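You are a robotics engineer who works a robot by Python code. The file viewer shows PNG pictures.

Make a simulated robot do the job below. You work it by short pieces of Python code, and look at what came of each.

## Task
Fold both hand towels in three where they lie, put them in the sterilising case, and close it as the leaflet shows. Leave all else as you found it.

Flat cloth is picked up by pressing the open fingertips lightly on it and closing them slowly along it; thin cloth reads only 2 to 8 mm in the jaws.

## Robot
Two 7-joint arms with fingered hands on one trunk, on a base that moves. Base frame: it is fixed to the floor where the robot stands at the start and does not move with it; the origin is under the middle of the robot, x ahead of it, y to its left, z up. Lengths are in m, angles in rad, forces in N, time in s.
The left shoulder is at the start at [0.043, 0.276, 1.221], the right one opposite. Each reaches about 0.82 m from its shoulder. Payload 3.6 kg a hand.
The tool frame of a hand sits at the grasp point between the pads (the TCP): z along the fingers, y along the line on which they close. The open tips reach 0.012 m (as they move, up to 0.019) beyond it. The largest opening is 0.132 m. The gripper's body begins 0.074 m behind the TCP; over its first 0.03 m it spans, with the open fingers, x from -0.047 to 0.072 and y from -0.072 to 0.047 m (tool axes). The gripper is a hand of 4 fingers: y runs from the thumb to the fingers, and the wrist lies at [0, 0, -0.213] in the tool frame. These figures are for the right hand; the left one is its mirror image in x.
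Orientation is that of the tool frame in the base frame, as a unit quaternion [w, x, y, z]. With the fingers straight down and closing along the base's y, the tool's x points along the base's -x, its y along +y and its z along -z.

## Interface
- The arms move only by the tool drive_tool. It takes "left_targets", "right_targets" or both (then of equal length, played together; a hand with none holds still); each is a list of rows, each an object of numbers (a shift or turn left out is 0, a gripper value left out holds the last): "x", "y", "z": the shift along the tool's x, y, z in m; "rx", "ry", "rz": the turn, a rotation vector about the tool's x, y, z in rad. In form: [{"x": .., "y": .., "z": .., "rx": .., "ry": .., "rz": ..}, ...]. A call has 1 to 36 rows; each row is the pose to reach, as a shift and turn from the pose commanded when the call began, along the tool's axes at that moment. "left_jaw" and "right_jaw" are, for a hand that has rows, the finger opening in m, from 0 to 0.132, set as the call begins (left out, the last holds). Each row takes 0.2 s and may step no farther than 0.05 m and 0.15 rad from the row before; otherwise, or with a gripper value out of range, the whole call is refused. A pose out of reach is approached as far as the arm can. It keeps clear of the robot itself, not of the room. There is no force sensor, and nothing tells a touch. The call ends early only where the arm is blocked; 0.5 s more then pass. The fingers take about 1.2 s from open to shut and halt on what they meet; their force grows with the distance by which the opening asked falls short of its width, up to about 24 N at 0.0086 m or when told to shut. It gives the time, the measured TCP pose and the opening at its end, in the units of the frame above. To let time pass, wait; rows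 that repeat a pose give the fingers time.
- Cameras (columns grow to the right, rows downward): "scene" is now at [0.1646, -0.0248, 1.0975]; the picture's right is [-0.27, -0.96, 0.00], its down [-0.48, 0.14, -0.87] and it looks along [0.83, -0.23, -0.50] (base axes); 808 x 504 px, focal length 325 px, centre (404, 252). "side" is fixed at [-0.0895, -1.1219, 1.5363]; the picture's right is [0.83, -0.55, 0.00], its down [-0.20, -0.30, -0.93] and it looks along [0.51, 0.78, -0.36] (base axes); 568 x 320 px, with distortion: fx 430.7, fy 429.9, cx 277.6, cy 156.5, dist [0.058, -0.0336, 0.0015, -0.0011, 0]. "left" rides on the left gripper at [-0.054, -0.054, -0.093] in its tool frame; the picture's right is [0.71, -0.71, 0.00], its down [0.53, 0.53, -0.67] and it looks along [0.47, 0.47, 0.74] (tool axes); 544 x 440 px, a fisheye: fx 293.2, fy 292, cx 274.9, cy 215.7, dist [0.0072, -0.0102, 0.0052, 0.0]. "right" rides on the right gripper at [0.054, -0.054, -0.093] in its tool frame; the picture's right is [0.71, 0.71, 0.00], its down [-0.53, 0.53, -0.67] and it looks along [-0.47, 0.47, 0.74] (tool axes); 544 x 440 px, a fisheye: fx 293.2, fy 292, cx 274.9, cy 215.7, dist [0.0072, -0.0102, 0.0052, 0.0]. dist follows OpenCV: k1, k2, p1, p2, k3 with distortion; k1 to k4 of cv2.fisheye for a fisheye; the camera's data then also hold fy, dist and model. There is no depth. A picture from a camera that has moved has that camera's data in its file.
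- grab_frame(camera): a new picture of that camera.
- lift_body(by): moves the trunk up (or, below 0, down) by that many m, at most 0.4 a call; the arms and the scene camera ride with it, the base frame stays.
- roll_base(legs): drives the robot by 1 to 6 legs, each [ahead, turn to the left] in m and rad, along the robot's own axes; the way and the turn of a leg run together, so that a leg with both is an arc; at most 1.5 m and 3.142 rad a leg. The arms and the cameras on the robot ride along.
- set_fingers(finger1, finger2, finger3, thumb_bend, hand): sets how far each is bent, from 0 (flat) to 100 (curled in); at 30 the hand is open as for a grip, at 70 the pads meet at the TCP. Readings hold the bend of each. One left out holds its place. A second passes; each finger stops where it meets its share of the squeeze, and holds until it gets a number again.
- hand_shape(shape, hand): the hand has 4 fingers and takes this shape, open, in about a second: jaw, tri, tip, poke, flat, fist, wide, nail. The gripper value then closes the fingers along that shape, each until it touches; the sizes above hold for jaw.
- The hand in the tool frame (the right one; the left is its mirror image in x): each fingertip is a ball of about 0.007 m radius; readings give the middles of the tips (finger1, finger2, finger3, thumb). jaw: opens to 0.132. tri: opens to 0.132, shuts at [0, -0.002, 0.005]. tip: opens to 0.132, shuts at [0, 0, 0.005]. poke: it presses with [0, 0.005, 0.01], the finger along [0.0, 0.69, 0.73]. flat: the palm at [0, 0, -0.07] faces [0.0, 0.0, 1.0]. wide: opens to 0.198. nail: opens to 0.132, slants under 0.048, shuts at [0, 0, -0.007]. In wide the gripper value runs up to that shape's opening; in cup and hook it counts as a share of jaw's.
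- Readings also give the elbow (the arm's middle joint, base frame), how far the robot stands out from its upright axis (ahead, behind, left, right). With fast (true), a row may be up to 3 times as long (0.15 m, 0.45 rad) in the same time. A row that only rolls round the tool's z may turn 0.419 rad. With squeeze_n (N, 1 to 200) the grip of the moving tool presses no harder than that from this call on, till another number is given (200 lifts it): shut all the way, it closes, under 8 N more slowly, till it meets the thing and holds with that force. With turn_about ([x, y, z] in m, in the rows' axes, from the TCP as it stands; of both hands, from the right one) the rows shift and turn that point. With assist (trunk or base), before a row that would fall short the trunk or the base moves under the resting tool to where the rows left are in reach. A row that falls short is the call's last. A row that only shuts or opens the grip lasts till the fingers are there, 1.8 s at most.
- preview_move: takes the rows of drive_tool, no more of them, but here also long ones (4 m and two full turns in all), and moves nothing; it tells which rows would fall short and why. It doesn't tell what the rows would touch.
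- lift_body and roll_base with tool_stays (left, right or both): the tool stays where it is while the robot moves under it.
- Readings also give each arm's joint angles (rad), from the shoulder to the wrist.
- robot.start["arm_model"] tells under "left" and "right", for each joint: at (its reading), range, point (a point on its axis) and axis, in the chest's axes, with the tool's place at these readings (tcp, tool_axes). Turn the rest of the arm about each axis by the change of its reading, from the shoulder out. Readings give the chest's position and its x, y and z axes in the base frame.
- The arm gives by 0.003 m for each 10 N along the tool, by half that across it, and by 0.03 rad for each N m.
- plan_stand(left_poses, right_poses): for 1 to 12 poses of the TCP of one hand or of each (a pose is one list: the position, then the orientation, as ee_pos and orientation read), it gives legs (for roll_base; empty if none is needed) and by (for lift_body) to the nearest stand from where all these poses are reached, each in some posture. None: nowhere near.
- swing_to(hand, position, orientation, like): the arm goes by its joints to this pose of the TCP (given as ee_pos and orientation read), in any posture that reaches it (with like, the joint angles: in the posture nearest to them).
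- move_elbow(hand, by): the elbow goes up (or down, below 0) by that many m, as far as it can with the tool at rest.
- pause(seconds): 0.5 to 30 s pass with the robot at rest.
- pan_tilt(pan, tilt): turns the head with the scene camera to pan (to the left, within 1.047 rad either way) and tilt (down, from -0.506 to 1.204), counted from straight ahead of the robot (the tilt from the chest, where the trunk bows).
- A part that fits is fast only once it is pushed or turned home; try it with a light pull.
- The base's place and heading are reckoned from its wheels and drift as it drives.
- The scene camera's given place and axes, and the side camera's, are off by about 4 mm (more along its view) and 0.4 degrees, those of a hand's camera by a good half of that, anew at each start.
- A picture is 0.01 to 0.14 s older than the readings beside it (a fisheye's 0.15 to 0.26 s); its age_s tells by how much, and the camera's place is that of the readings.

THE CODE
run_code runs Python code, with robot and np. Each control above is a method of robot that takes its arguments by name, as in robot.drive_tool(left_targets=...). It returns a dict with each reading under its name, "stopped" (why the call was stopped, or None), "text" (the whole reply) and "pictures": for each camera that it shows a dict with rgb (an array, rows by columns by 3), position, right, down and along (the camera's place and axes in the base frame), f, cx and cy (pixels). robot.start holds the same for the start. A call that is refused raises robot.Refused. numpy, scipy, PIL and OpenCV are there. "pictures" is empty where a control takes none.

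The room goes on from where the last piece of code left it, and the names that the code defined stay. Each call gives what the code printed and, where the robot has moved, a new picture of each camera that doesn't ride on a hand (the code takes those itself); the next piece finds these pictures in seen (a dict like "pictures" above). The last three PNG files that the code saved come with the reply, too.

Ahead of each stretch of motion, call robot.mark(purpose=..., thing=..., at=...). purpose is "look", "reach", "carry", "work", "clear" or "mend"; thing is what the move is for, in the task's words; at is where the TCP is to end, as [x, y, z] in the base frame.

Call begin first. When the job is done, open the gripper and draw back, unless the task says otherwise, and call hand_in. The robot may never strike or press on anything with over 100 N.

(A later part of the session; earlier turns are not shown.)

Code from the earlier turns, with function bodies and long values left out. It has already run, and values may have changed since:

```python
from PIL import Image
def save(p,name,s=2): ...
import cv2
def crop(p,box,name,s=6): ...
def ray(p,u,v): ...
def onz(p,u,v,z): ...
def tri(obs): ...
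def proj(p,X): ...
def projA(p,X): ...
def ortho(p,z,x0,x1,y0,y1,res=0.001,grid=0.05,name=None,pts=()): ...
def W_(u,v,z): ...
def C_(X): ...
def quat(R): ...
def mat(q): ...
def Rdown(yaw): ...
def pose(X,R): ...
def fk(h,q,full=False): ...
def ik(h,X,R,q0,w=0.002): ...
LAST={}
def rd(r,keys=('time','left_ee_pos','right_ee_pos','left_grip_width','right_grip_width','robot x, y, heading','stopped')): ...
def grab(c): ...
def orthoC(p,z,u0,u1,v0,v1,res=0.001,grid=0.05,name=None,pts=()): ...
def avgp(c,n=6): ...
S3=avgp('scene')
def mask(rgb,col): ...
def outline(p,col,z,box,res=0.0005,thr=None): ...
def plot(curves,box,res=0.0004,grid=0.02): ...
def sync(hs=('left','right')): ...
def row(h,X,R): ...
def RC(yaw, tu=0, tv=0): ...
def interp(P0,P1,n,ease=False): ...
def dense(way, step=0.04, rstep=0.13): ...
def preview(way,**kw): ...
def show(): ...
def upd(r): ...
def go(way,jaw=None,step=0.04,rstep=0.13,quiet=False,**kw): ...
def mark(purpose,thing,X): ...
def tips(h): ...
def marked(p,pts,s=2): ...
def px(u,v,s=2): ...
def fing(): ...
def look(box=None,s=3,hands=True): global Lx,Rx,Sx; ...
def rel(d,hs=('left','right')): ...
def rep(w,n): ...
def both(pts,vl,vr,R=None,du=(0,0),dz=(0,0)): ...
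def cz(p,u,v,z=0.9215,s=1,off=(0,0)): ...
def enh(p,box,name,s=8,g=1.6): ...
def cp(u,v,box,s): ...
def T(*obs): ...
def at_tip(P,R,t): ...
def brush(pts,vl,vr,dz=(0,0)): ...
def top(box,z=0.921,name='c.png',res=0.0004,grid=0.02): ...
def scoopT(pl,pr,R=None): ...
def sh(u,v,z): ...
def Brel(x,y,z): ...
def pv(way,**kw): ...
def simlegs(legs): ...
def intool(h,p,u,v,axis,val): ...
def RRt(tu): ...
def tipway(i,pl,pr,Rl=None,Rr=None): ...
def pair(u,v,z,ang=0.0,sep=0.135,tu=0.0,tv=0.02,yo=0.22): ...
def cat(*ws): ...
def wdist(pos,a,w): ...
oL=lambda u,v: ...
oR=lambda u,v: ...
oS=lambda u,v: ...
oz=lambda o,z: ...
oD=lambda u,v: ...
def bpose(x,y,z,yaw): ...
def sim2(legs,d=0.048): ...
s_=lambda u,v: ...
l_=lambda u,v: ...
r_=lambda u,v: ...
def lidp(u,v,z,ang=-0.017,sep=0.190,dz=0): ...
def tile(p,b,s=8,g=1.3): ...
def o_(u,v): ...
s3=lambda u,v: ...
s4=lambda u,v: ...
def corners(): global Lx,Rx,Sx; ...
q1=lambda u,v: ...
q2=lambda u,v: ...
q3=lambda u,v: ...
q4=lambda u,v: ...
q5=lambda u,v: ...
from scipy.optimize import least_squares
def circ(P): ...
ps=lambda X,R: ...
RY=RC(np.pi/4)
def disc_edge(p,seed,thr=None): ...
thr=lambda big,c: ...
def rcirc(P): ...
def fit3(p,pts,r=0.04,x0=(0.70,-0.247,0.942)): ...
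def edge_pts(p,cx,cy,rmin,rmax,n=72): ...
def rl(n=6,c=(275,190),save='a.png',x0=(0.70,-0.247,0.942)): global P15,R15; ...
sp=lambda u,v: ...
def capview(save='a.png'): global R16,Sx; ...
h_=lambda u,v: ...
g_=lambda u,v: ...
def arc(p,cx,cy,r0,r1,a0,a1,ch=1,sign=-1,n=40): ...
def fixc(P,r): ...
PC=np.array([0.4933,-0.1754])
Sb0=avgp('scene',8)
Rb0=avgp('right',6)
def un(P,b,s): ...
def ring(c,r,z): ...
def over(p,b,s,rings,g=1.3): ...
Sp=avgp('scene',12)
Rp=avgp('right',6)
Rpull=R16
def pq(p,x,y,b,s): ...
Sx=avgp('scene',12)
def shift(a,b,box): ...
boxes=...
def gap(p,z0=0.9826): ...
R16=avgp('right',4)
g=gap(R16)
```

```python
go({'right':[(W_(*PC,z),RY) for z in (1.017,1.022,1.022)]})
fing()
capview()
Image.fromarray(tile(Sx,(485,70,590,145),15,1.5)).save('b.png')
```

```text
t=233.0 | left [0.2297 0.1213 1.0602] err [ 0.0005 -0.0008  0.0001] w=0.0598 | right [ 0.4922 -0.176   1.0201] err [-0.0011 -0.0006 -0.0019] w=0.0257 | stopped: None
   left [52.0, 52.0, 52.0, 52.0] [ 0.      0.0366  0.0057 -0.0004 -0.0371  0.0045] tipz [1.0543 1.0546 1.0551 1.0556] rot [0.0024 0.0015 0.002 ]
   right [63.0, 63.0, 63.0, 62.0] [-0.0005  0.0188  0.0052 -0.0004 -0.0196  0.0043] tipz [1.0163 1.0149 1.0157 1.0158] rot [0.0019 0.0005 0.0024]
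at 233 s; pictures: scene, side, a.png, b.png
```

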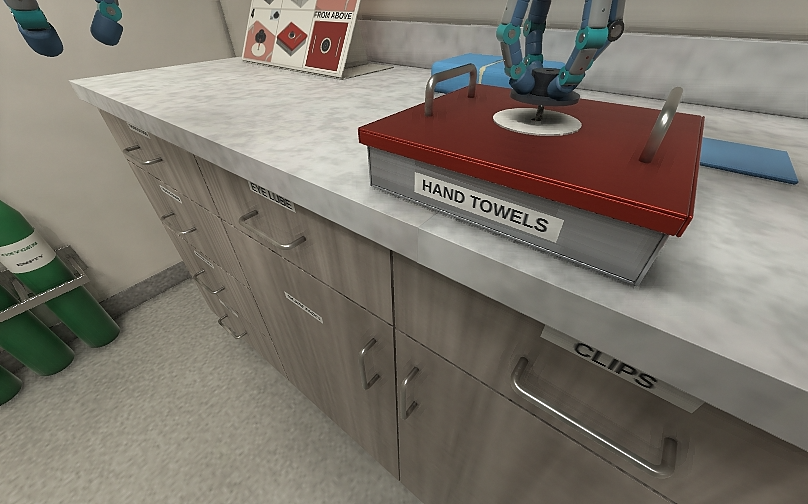

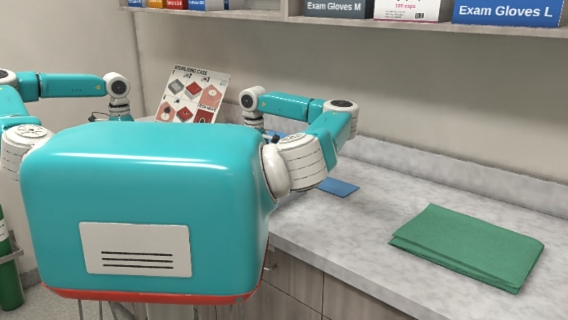

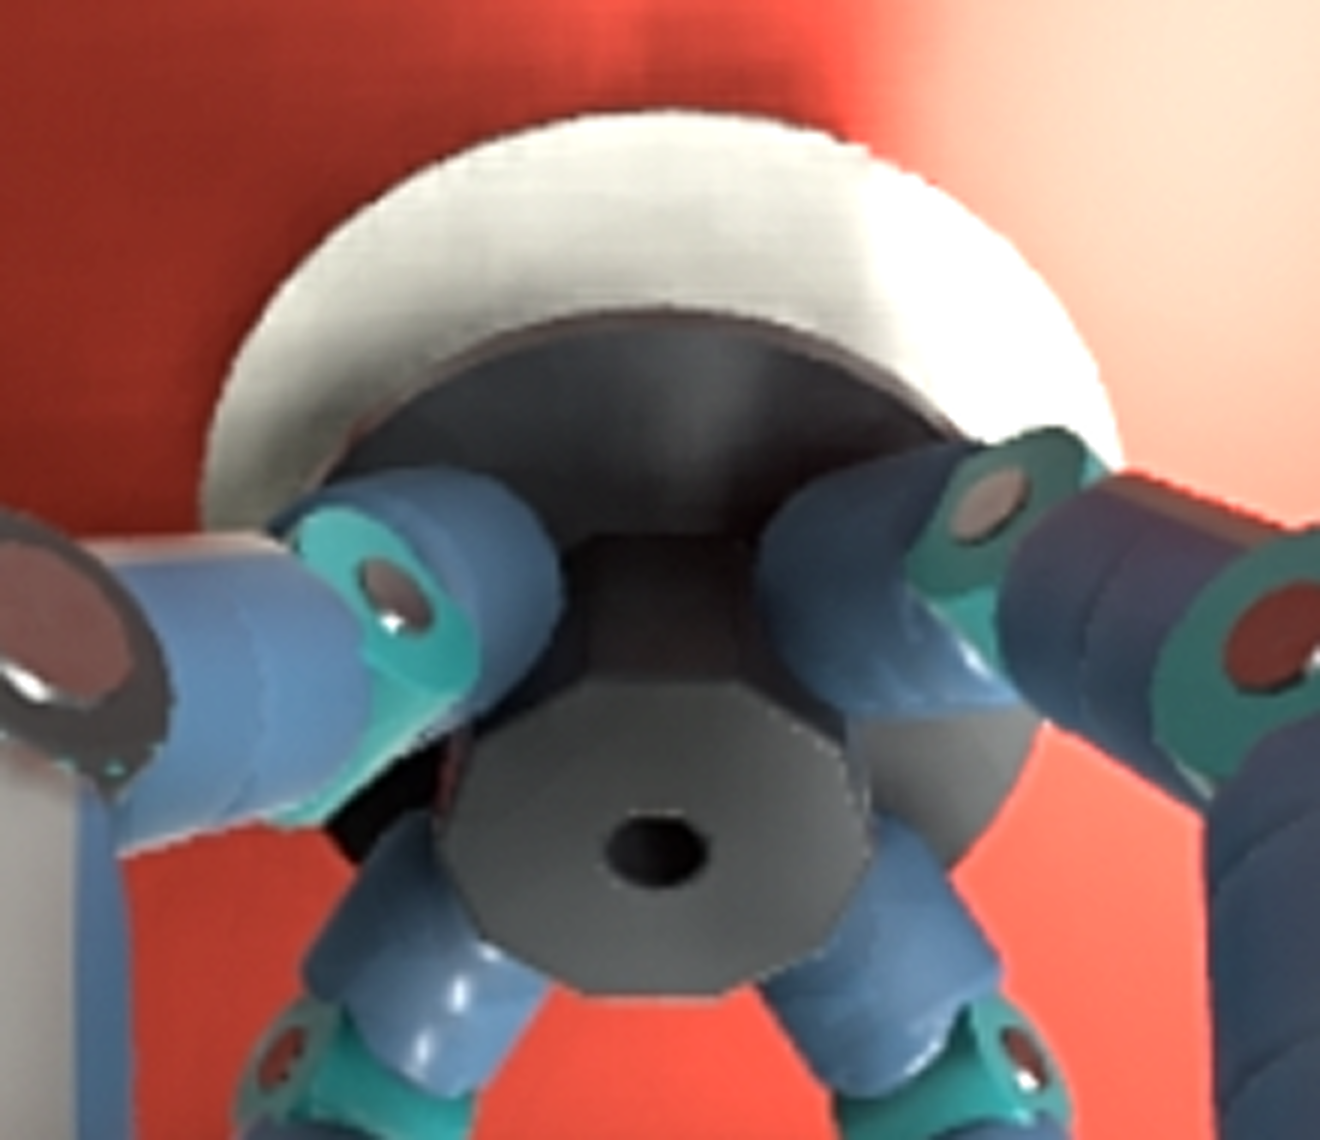

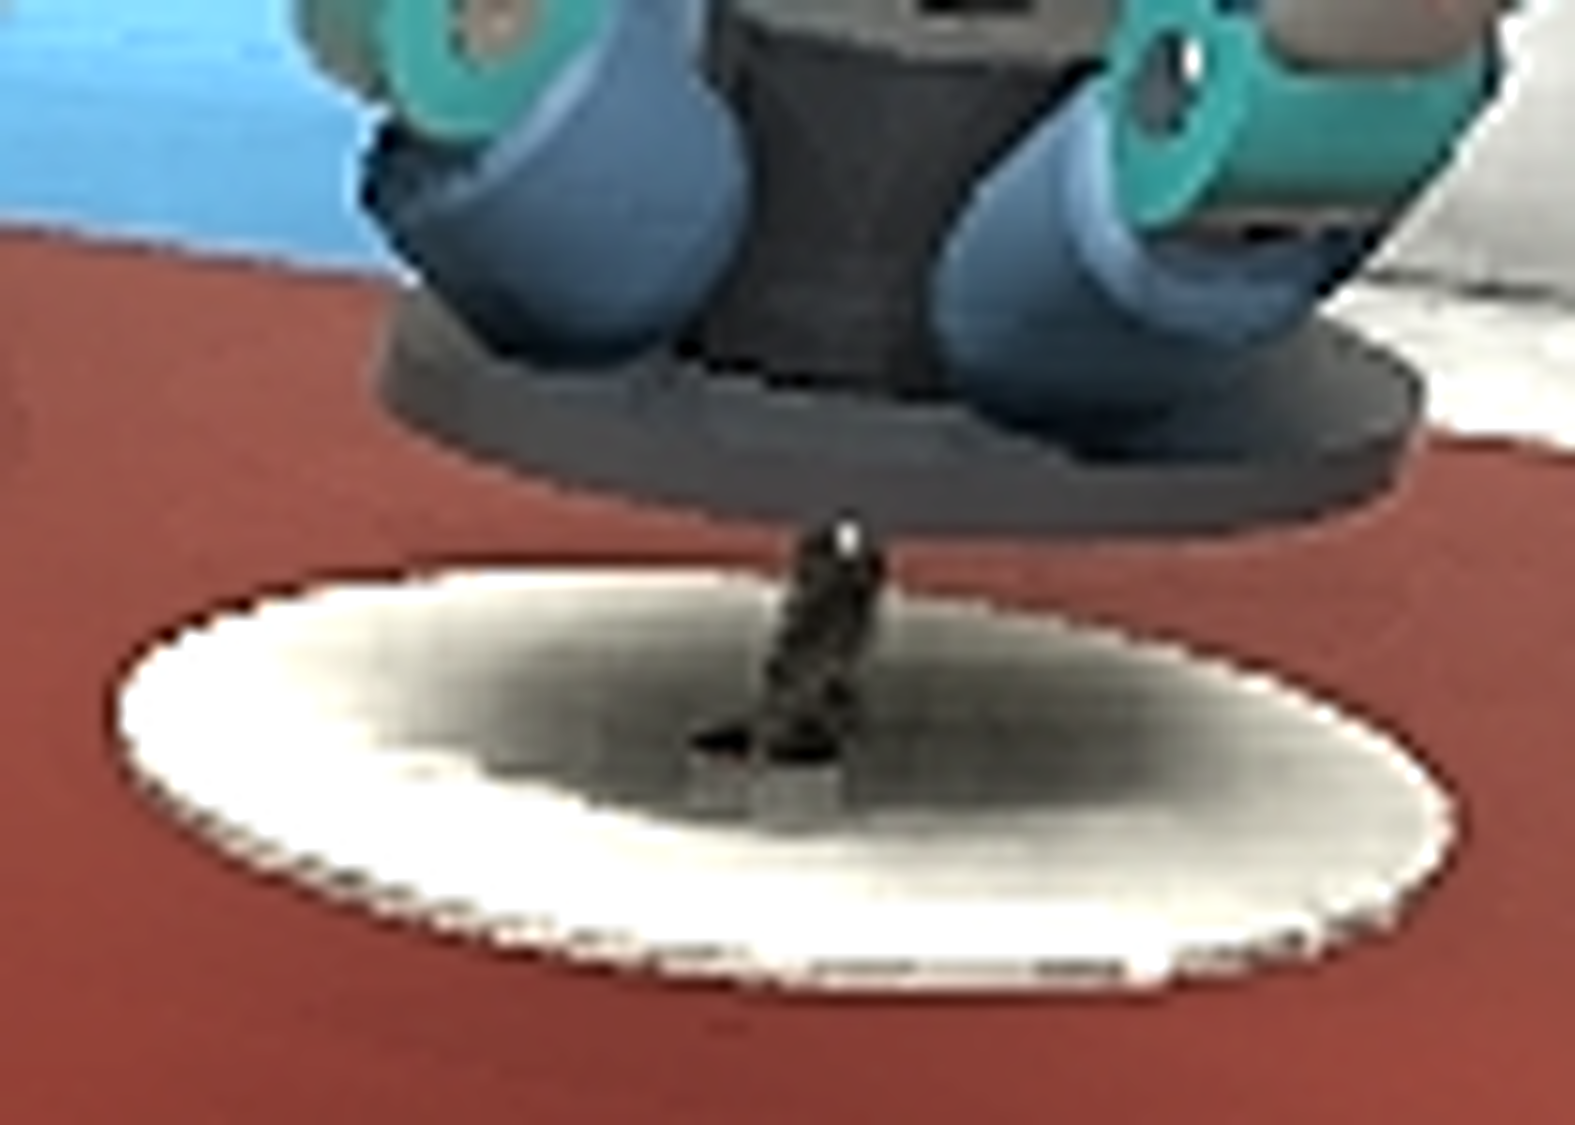

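```python
Sx=avgp('scene',16);R16=avgp('right',8);Sclear=Sx;Rclear=R16
b2=(485,70,590,145)
fb=un([(372,385),(385,412),(430,442),(520,477),(640,507),(760,526),(900,538),(1050,542),(1200,538),(1320,520),(1390,492),(1408,465)],b2,15)
dt=un([(115,712),(150,660),(250,605),(400,572),(560,567),(740,577),(950,603),(1150,645),(1300,700),(1410,765),(1455,822),(1420,880),(1300,930),(1100,968),(850,967),(600,935),(400,885),(250,830),(150,770)],b2,15)
def fitr(p,Q,r,x0):
    s=least_squares(lambda x:[np.hypot(*(oz((p,*q),x[2])[:2]-x[:2]))-r for q in Q],x0);return s.x.round(4),np.abs(s.fun).max().round(4)
print('flange',fitr(Sx,fb,0.03,(0.49,-0.177,1.003)),'disc',fitr(Sx,dt,0.04,(0.49,-0.177,0.984)))
for z in (0.9855,0.987): print('foot',oz(pq(Sx,803,742,b2,15),z),'top',oz(pq(Sx,848,535,b2,15),z+0.0155), 'hole',oz(pq(Sx,768,742,b2,15),z))
A=arc(R16,280,150,60,90,-np.pi*0.99,-0.25);B=arc(R16,280,175,50,70,-2.45,-0.8,sign=1,ch=1)
print('hand cam: disc',fitr(R16,A,0.04,(0.49,-0.177,0.983)),'flange',fitr(R16,B,0.03,(0.49,-0.177,1.003)))
print('top hole',oz(pq(R16,657,851,(170,65),6),1.0255))
Image.fromarray(tile(Sx,(520,90,565,130),30,2.2)).save('a.png')
```

```text
flange (array([ 0.483 , -0.1819,  1.0083]), np.float64(0.0006)) disc (array([ 0.4829, -0.1803,  0.988 ]), np.float64(0.0014))
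foot [ 0.4943 -0.1797  0.9855] top [ 0.4831 -0.1823  1.001 ] hole [ 0.493  -0.1779  0.9855]
foot [ 0.4892 -0.1811  0.987 ] top [ 0.4772 -0.1838  1.0025] hole [ 0.4878 -0.1793  0.987 ]
hand cam: disc (array([ 0.49  , -0.1757,  0.985 ]), np.float64(0.0004)) flange (array([ 0.4901, -0.1729,  0.9929]), np.float64(0.0008))
top hole [ 0.4909 -0.1775  1.0255]
at 233 s; pictures: a.png
```

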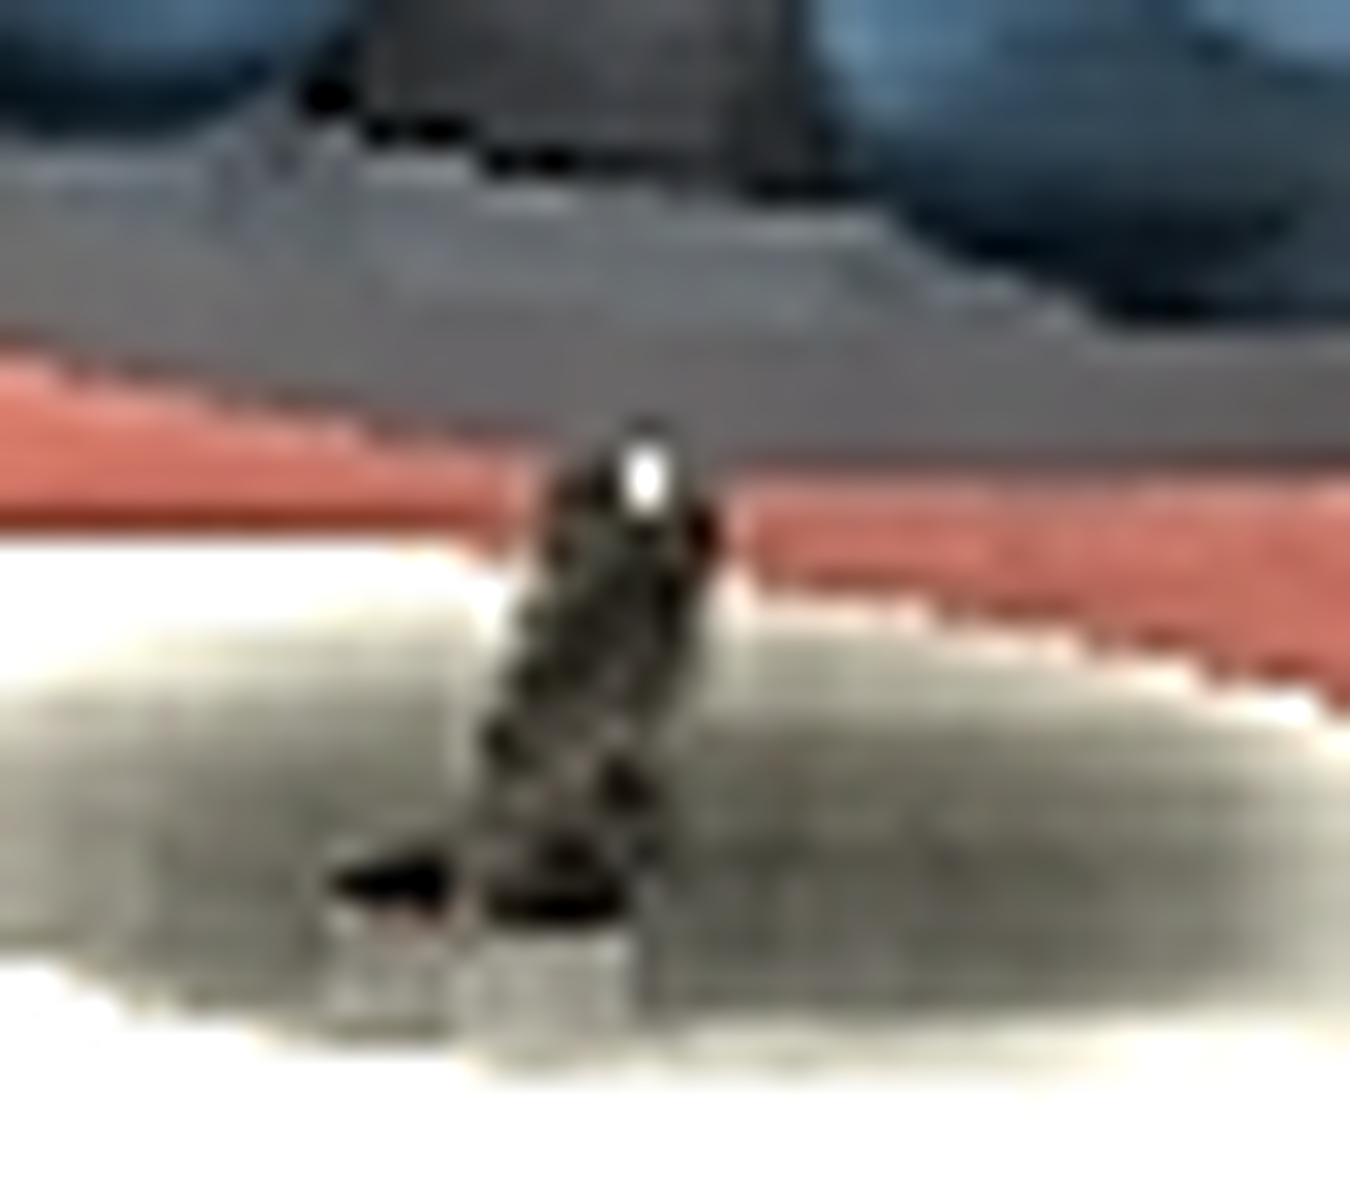

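```python
PC=np.array([0.4928,-0.1756])
mark('work','filter cap of the sterilising case',W_(*PC,0.999))
go({'right':[(W_(*PC,z),RY) for z in (1.018,1.014,1.010,1.006)]})
if C_(LAST['right_ee_pos'])[2]<1.009:
    go({'right':[(W_(*PC,z),RY) for z in (1.002,0.998,0.995,0.992,0.992,0.992)]})
fing()
capview();print(gap(R16))
Image.fromarray(tile(Sx,(485,70,590,145),15,1.5)).save('b.png')
```

```text
t=234.1 | left [0.2297 0.1213 1.0602] err [ 0.0005 -0.0008  0.0001] w=0.0598 | right [ 0.4918 -0.1767  1.0053] err [-0.001  -0.0011 -0.0007] w=0.0257 | stopped: None
t=235.4 | left [0.2293 0.1204 1.0593] err [ 0.0001 -0.0017 -0.0008] w=0.0598 | right [ 0.4923 -0.1762  1.0034] err [-0.0005 -0.0006  0.0114] w=0.0269 | stopped: None
   left [52.0, 52.0, 52.0, 52.0] [ 0.      0.0366  0.0057 -0.0004 -0.0371  0.0045] tipz [1.0534 1.0537 1.0542 1.0547] rot [0.0024 0.0015 0.002 ]
   right [63.0, 64.0, 64.0, 62.0] [-0.0001  0.0178  0.004  -0.0003 -0.0188  0.0036] tipz [0.9994 0.9994 0.9999 0.9998] rot [ 0.0079 -0.0061  0.0024]
[array([ 0.4907, -0.1759,  0.9833]), array([ 0.4915, -0.1774,  0.9866])]
at 235 s; pictures: scene, side, a.png, b.png
```

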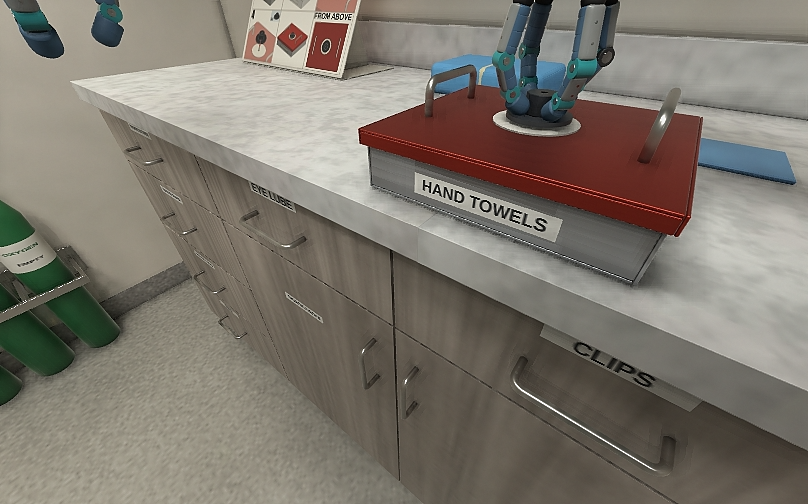

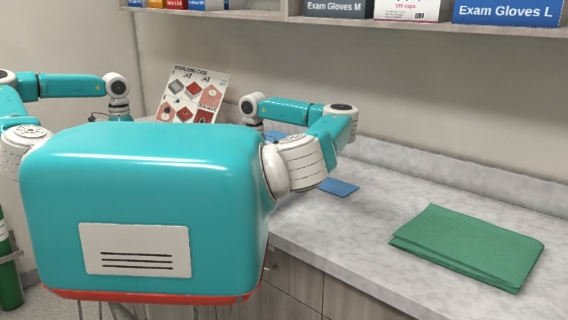

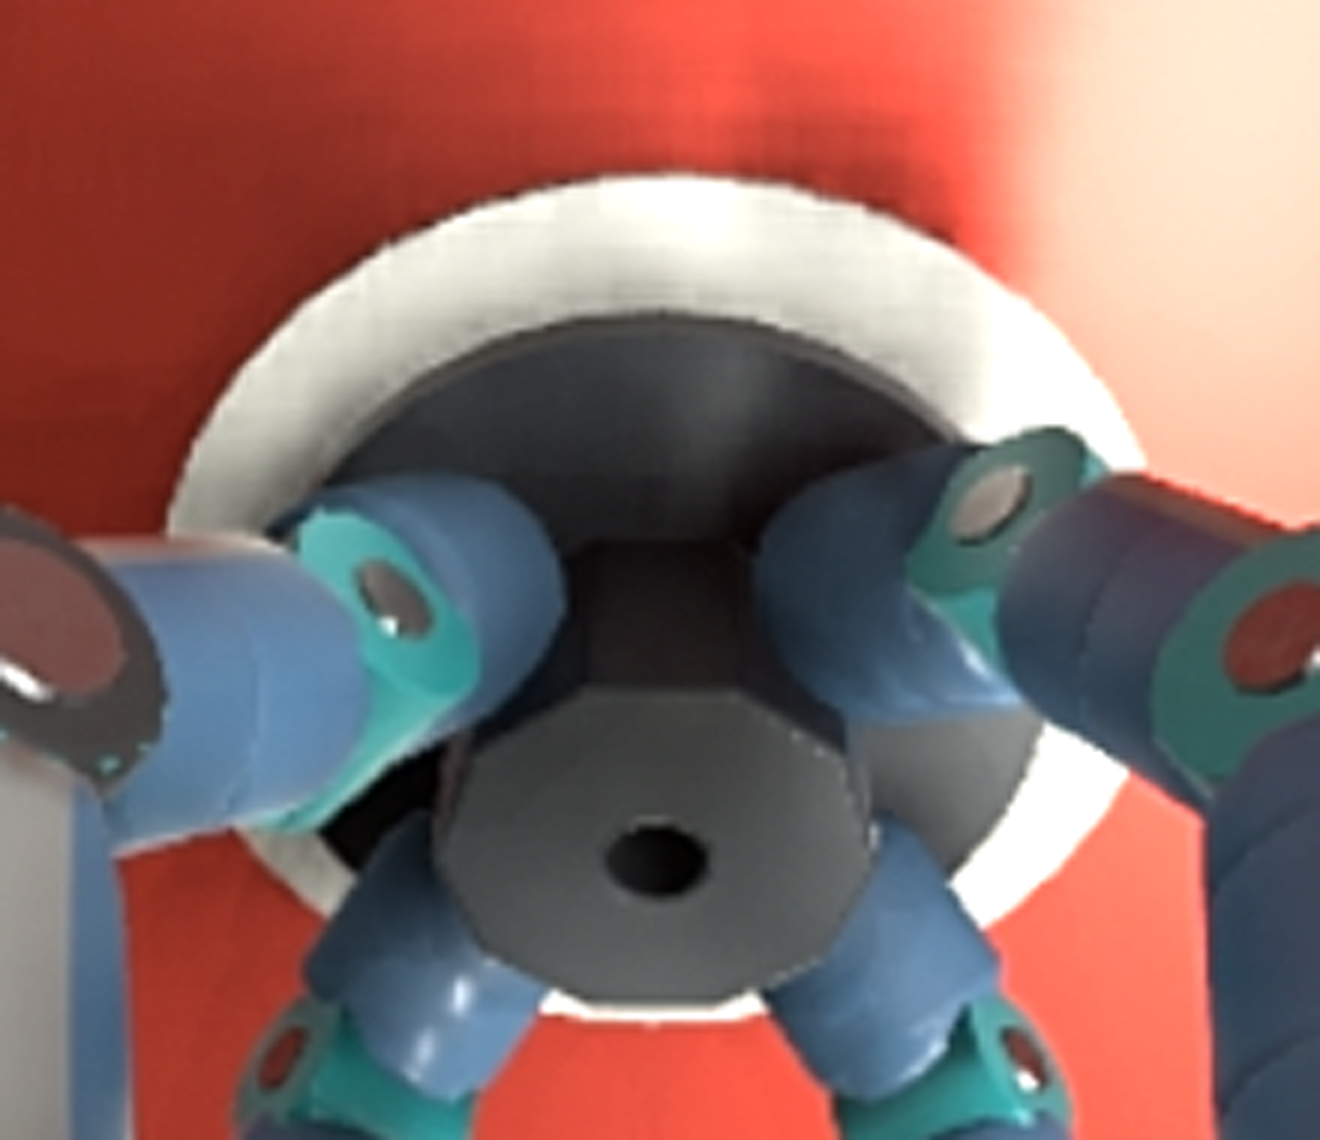

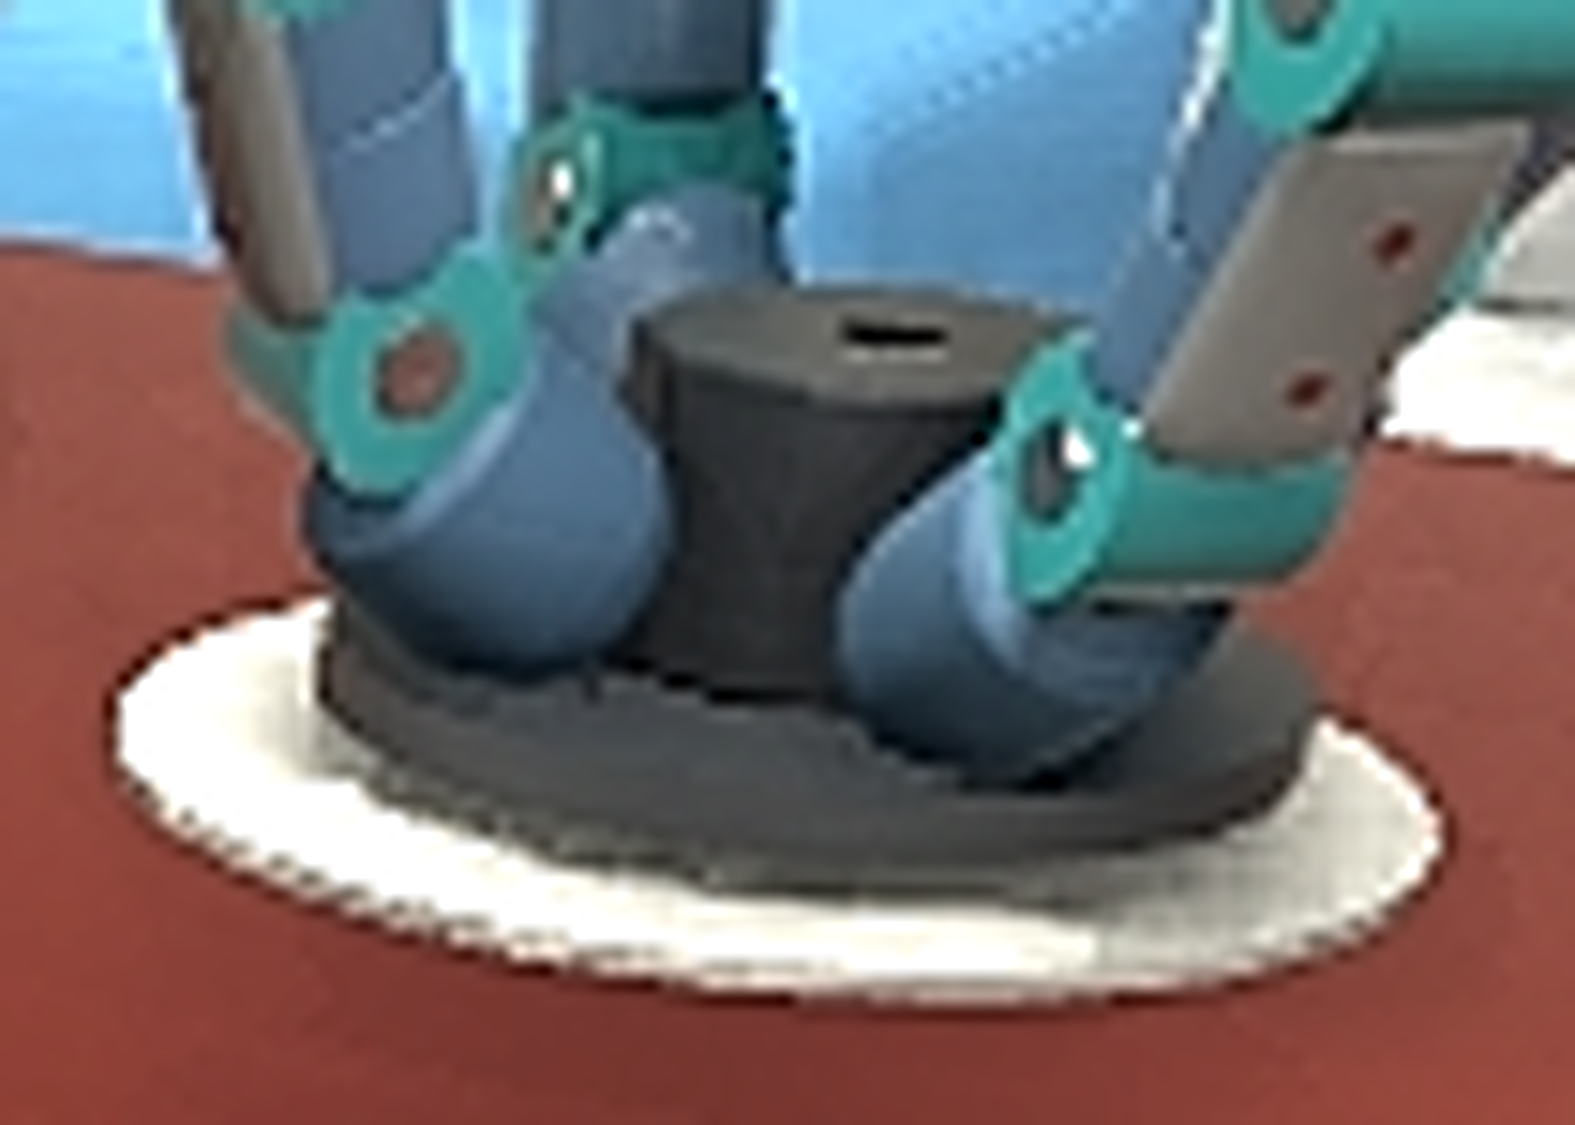

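```python
print({k:v for k,v in LAST.items() if 'joint' in k})
am=robot.start['arm_model']['right']
print(am if not isinstance(am,dict) else {k:(v if k!='joints' else [j['range'] for j in v]) for k,v in am.items()})
for s in (1,-1):
    rows=[{'rz':s*0.3*(i+1)} for i in range(12)]
    print(s,robot.preview_move(right_targets=rows)['text'][:600])
```

```text
{'left_joint angles': [1.62, 1.18, -1.447, 1.803, -1.333, 1.468, 1.7], 'right_joint angles': [1.433, 0.682, -1.208, 1.529, -1.606, 1.592, 2.541], "left joints allow a turn about the tool's z of": [4.712, -1.222], "right joints allow a turn about the tool's z of": [0.524, -5.411]}
{'at': [1.0931, 1.17845, -0.55746, 1.94726, -1.45892, 2.00713, 2.56092], 'range': [[-1.15192, 2.96706], [-0.40143, 2.56563], [-2.56563, 2.56563], [0.03491, 2.51327], [-2.86234, 2.86234], [-2.00713, 2.00713], [-3.00197, 3.00197]], 'point': [[0.0189, -0.2145, 0.0015], [0.0367, -0.2794, 0.0119], [0.0898, -0.3563, 0.007], [0.2355, -0.5216, 0.0084], [0.3041, -0.4687, 0.0514], [0.4001, -0.3203, 0.1357], [0.401, -0.3203, 0.0807]], 'axis': [[-0.0003, -0.9553, 0.2955], [-0.4589, -0.2625, -0.8488], [0.567, -0.8221, -0.0524], [-0.3377, -0.2899, 0.8955], [0.4903, 0.758, 0.4303], [-0.8362, 0.5483, -0.0132], [0.0157, -0.0001, -0.9999]], 'slides': [False, False, False, False, False, False, False], 'tcp': [0.4035, -0.3203, -0.0772], 'tool_axes': [[-0.9999, -0.0002, -0.0157], [-0.0002, 1.0, -0.0001], [0.0157, -0.0001, -0.9999]]}
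1 right hand would fall short: row 4, 5, 6, 7, 8, 9, 10, 11, 12 (row 4: joint 3, 7 at its end (1 is at the shoulder); short by 0.002 m and 0.122 rad; another posture of the arm reaches the last pose; with assist the robot looks for a place from which the rows are in reach)
right fingertips at the last pose, as now bent (base frame): [[0.537, -0.035, 0.988], [0.531, -0.061, 0.988], [0.506, -0.056, 0.988], [0.511, -0.03, 0.988]]
-1 every row is in reach
right fingertips at the last pose, as now bent (base frame): [[0.522, -0.027, 0.988], [0.539, -0.047, 0.988], [0.52, -0.064, 0.988], [0.502, -0.044, 0.988]]
at 235 s; pictures: scene, side
```

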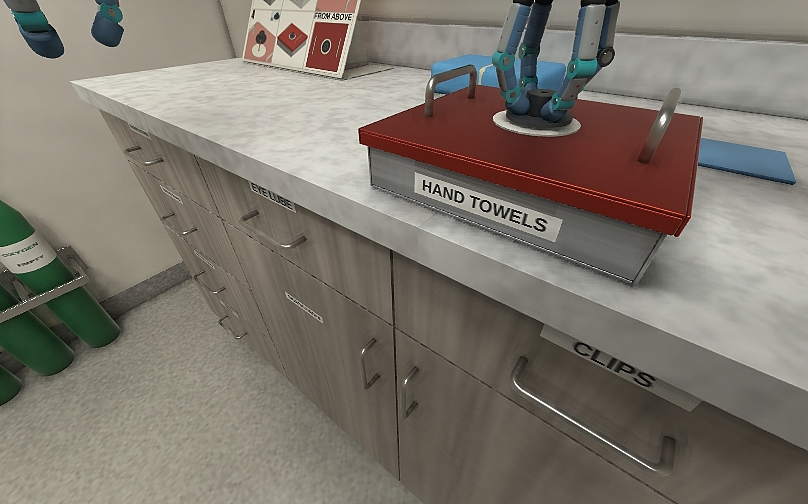

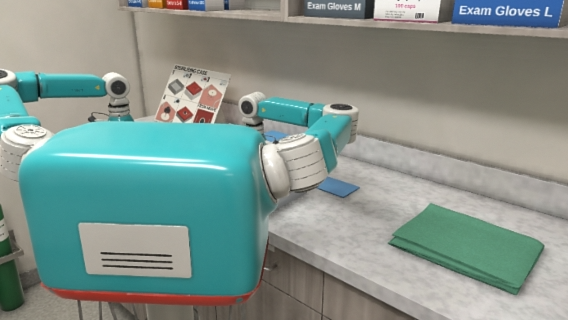

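```python
Sp2=avgp('scene',16)
mark('work','filter cap of the sterilising case',W_(*PC,1.0))
PC=np.array([0.4926,-0.1759])
YAW=np.pi/4
way=[(W_(*PC,0.997),RC(YAW))]+[(W_(*PC,0.9995),RC(YAW-a)) for a in (0.06,0.18,0.30,0.42,0.50,0.50)]
go({'right':way});YAW-=0.5
fing()
Sx=avgp('scene',16);R16=avgp('right',6);St1=Sx
Image.fromarray(tile(R16,(170,65,390,255),6,1.5)).save('a.png')
Image.fromarray(np.vstack([tile(Sp2,(485,82,590,140),13,1.5),tile(Sx,(485,82,590,140),13,1.5)])).save('b.png')
bx2=dict(label=(415,175,560,235),lidFL=(352,120,380,143),lidFR=(665,205,700,232),discL=(488,112,503,130),discR=(570,120,586,135),hole=(538,89,551,96),mat=(760,145,800,188))
for k,b in bx2.items():
    try: print(k,shift(Sp2,Sx,b),shift(Sb0,Sx,b))
    except Exception as e: print(k,'fail')
```

```text
t=237.4 | left [0.2295 0.1213 1.0594] err [ 0.0003 -0.0007 -0.0007] w=0.0598 | right [ 0.4908 -0.1755  1.0033] err [-0.0018  0.0004  0.0038] w=0.0268 | stopped: None
   left [52.0, 52.0, 52.0, 52.0] [ 0.      0.0366  0.0057 -0.0004 -0.0371  0.0045] tipz [1.0535 1.0538 1.0543 1.0548] rot [0.0024 0.0015 0.002 ]
   right [63.0, 64.0, 64.0, 62.0] [-0.0001  0.0178  0.004  -0.0003 -0.0188  0.0036] tipz [0.9995 0.9994 0.9996 0.9996] rot [0.004  0.0001 0.0044]
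label [ 0.79 -0.92  0.99] [ 0.53 -0.93  0.99]
lidFL [-1.85 -1.68  1.  ] [-1.02 -1.02  1.  ]
lidFR [-1.42 -0.55  1.  ] [-1.09 -0.54  1.  ]
discL [-1.07 -1.18  0.98] [-0.69 -0.65  0.98]
discR [-0.45 -0.93  0.97] [-0.33 -0.34  0.98]
hole fail
mat [ 2.41 -0.63  0.98] [ 0.93 -0.4   0.98]
at 237 s; pictures: scene, side, a.png, b.png
```

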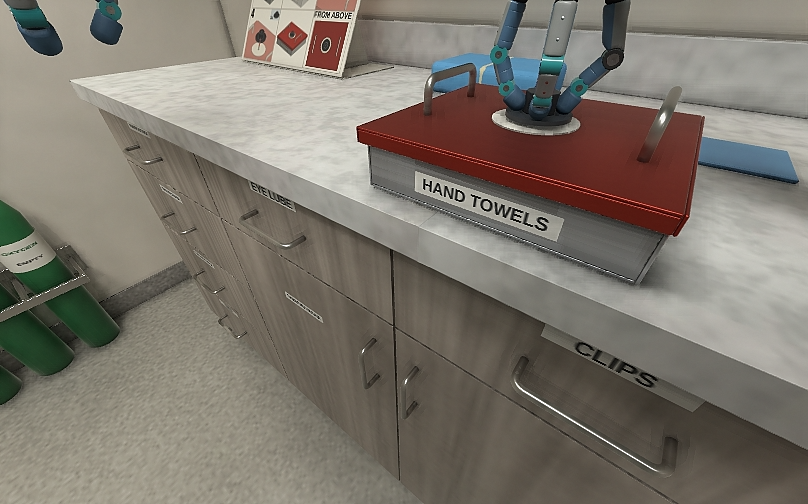

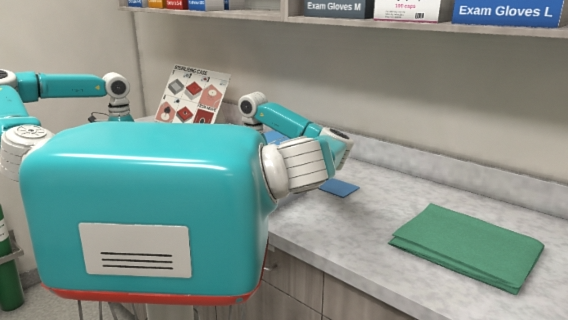

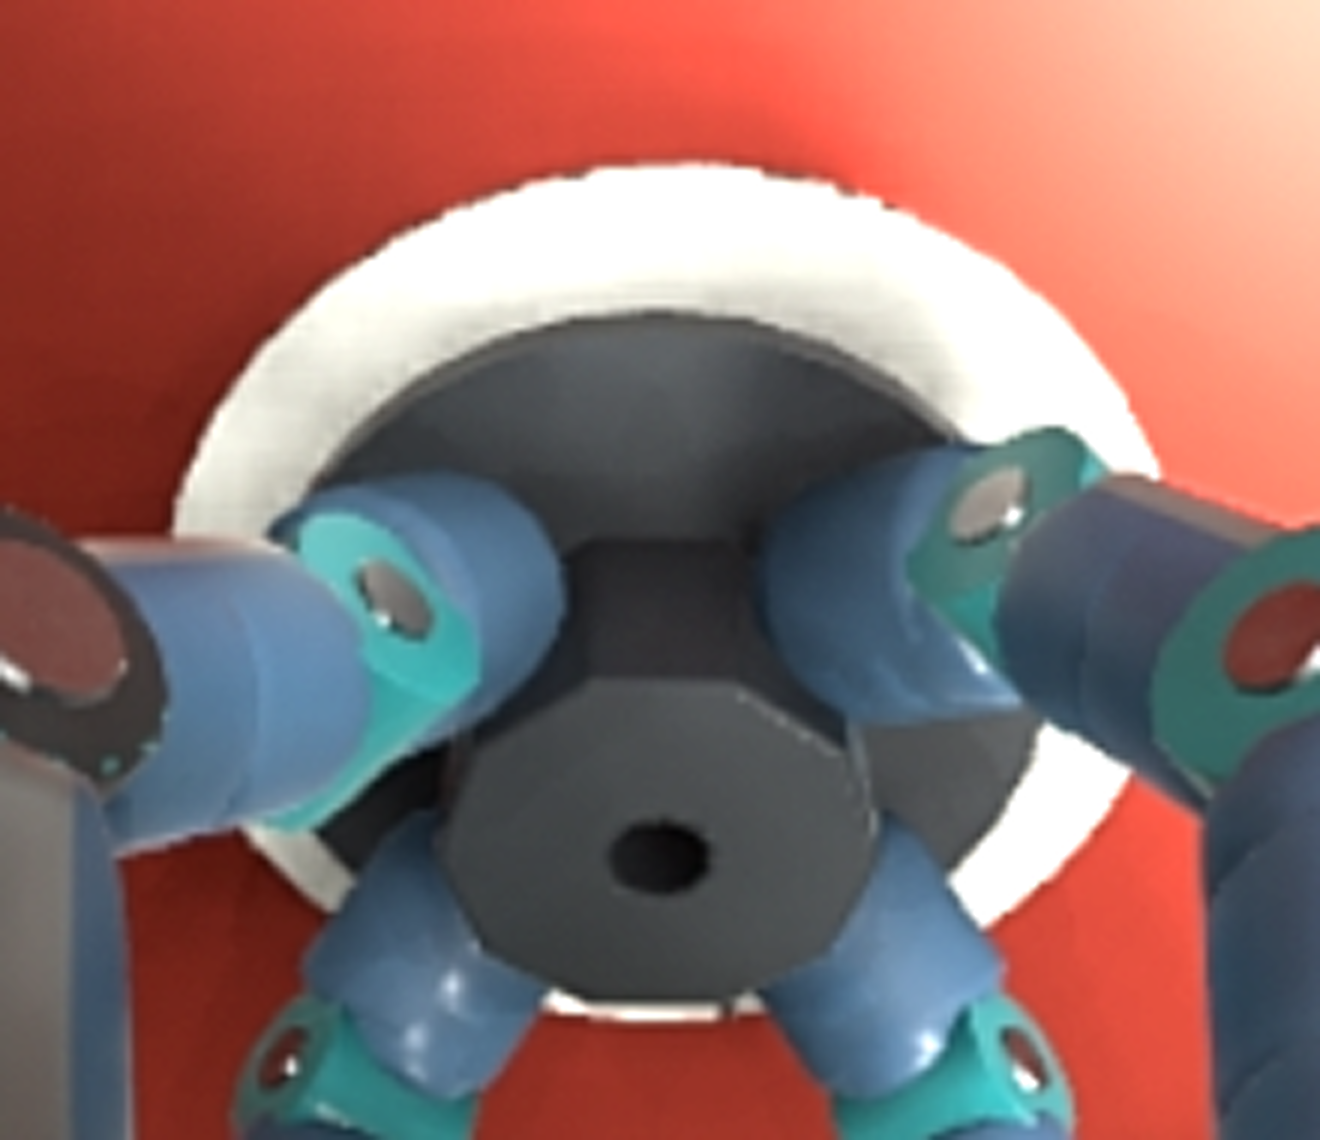

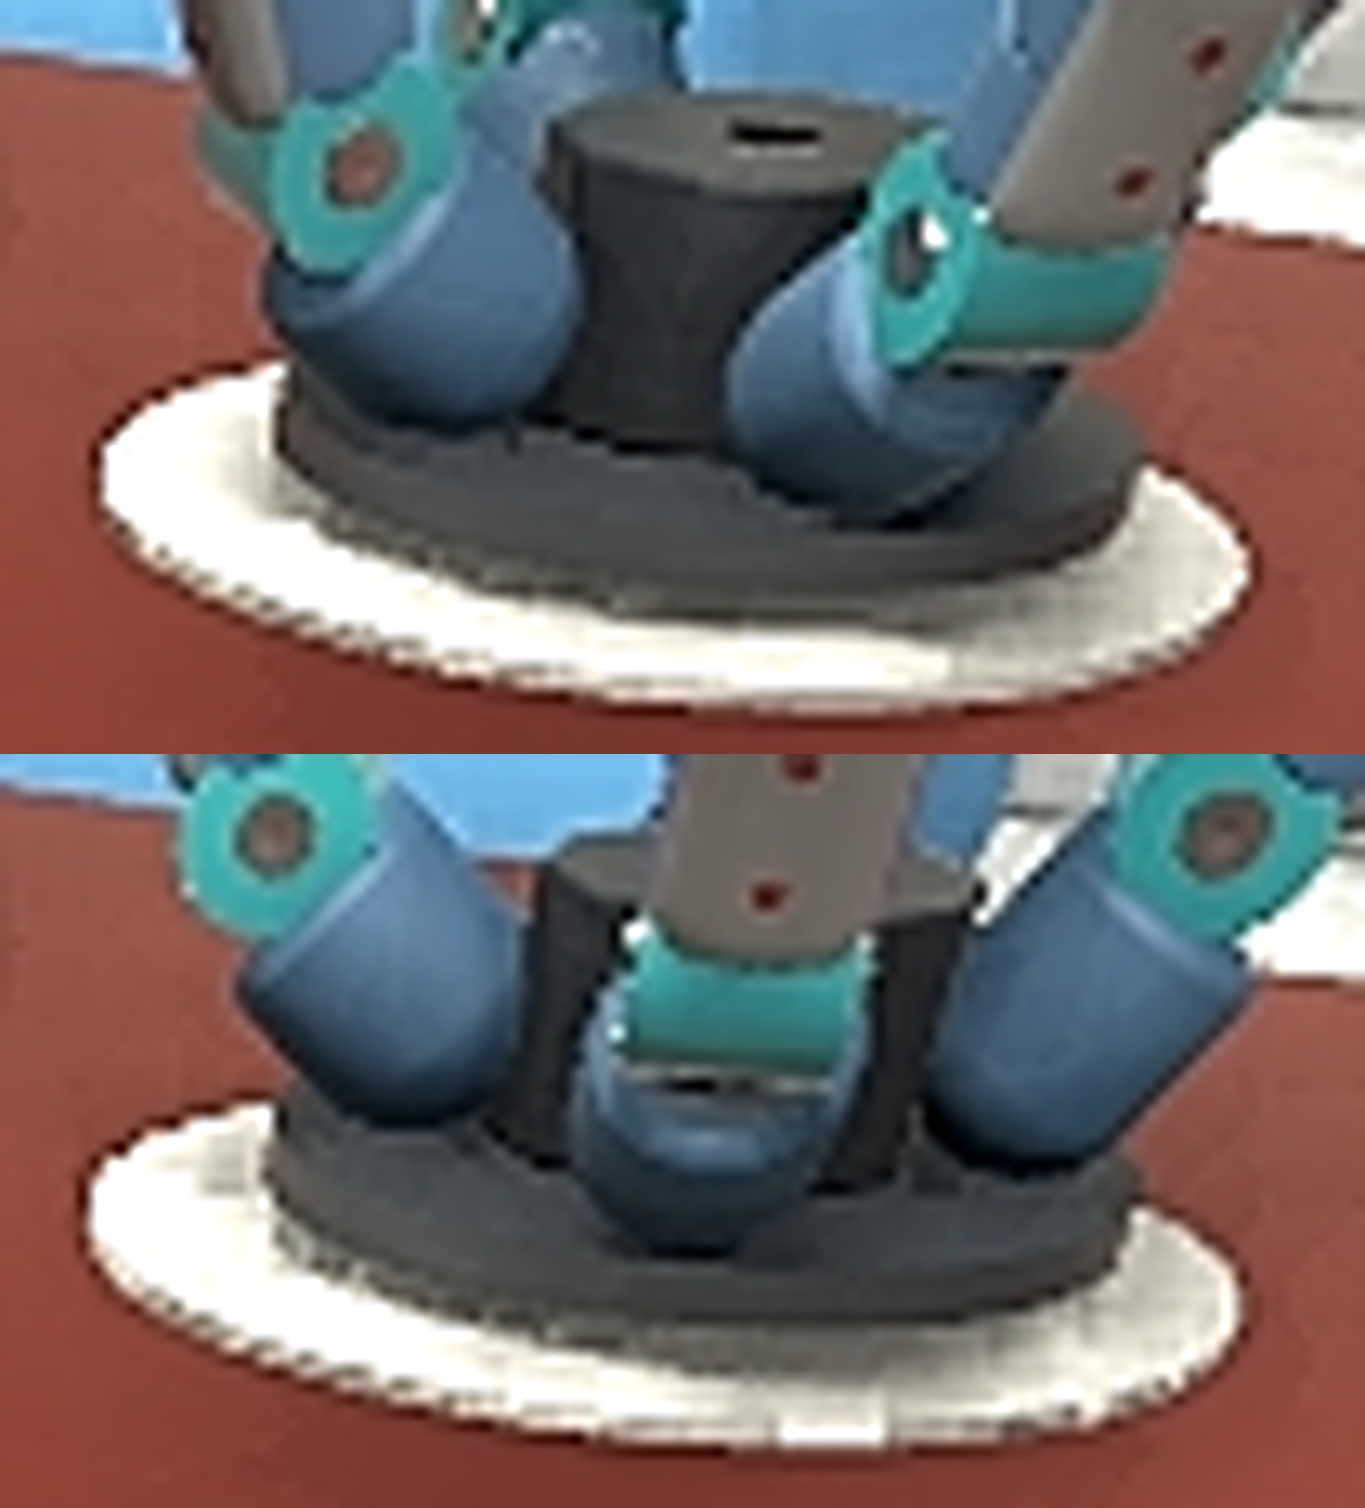

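```python
def fits(p):
    out=[]
    B=arc(p,280,175,50,70,-2.45,-0.8,sign=1,ch=1)
    A=arc(p,280,150,55,85,-np.pi*0.99,-0.25)
    # far edges of disc
    g=p['rgb'][...,1].astype(np.float32)
    A+=arc(p,280,170,58,72,1.42,1.75,n=10)+arc(p,280,170,70,90,0.38,0.66,n=10)+arc(p,280,170,66,86,2.52,2.72,n=8)
    B+=arc(p,280,170,56,68,0.3,0.6,sign=1,n=10)
    for Q,r,x0 in ((A,0.04,(0.49,-0.176,0.983)),(B,0.03,(0.49,-0.176,0.987))):
        s=least_squares(lambda x:[np.hypot(*(oz((p,*q),x[2])[:2]-x[:2]))-r for q in Q],x0,loss='cauchy',f_scale=0.0002);out.append(s.x)
    return out[0].round(4),out[1].round(4),((out[1]-out[0])*1000).round(2)
Rt1=R16
for n,p in (('8N',Rb0),('44N',Rp),('pull',Rpull),('turned',Rt1)): print(n,*fits(p))
for n,p in (('8N',Sb0),('44N',Sp),('35N',Sp2),('turned',St1)):
    g=p['rgb'].astype(float)
    print(n);print(g[122:140,536:547,1].mean(1).round().astype(int))
```

```text
8N [ 0.4904 -0.1754  0.9824] [ 0.4911 -0.1786  0.9898] [ 0.63 -3.17  7.45]
44N [ 0.4903 -0.1756  0.9826] [ 0.491  -0.1789  0.9901] [ 0.66 -3.26  7.51]
pull [ 0.4903 -0.1749  0.9823] [ 0.4913 -0.1786  0.9925] [ 1.08 -3.73 10.25]
turned [ 0.4896 -0.1744  0.9833] [ 0.4897 -0.1774  0.9906] [ 0.09 -2.98  7.34]
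8N
[ 47  48  47  46  44  60  58  64 156 166 179 186 124 124  20  36  37  37]
44N
[ 48  48  49  49  45  48  57  42 106 168 166 174 173 121  58  30  38  37]
35N
[ 49  48  50  50  46  48  54  42 115 170 170 180 166 122  58  30  36  37]
turned
[ 44  41  41  35  63  64  62  74 128 142 151 131 140  39  31  37  37  38]
at 237 s; pictures: none, as the robot has not moved
```

```python
go({'right':[(W_(*PC,z),RC(YAW)) for z in (1.004,1.0075,1.0075)]})
fing()
Sx=avgp('scene',16);R16=avgp('right',6);St2=Sx;Rt2=R16
print(*fits(R16))
Image.fromarray(tile(R16,(170,65,390,255),6,1.5)).save('a.png')
Image.fromarray(np.vstack([tile(St1,(485,82,590,140),13,1.5),tile(Sx,(485,82,590,140),13,1.5)])).save('b.png')
for k,b in bx2.items():
    try: print(k,shift(St1,Sx,b))
    except Exception as e: print(k,'fail')
print(LAST['right_joint angles'])
```

```text
t=238.1 | left [0.229  0.1229 1.0594] err [-0.0002  0.0009 -0.0007] w=0.0598 | right [ 0.4923 -0.1767  1.0049] err [-0.0003 -0.0008 -0.0026] w=0.0268 | stopped: None
   left [52.0, 52.0, 52.0, 52.0] [ 0.      0.0366  0.0057 -0.0004 -0.0371  0.0045] tipz [1.0534 1.0538 1.0544 1.0547] rot [ 0.002  -0.0004  0.002 ]
   right [63.0, 64.0, 64.0, 62.0] [-0.0002  0.0176  0.0053 -0.0003 -0.0188  0.0036] tipz [1.0011 0.9996 1.0003 1.0013] rot [-0.      0.002   0.0019]
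[ 0.4888 -0.1755  0.9847] [ 0.489  -0.1787  0.9927] [ 0.22 -3.19  8.  ]
label [-0.41  0.19  0.99]
lidFL [ 0.84 -3.25  0.99]
lidFR [2.47 0.88 0.96]
discL [ 1.95 -1.88  0.99]
discR [ 2.3  -1.74  0.99]
hole fail
mat [ 0.43 -0.31  1.  ]
[1.244, 0.569, -0.883, 1.52, -1.826, 1.847, 3.007]
at 238 s; pictures: scene, side, a.png, b.png
```

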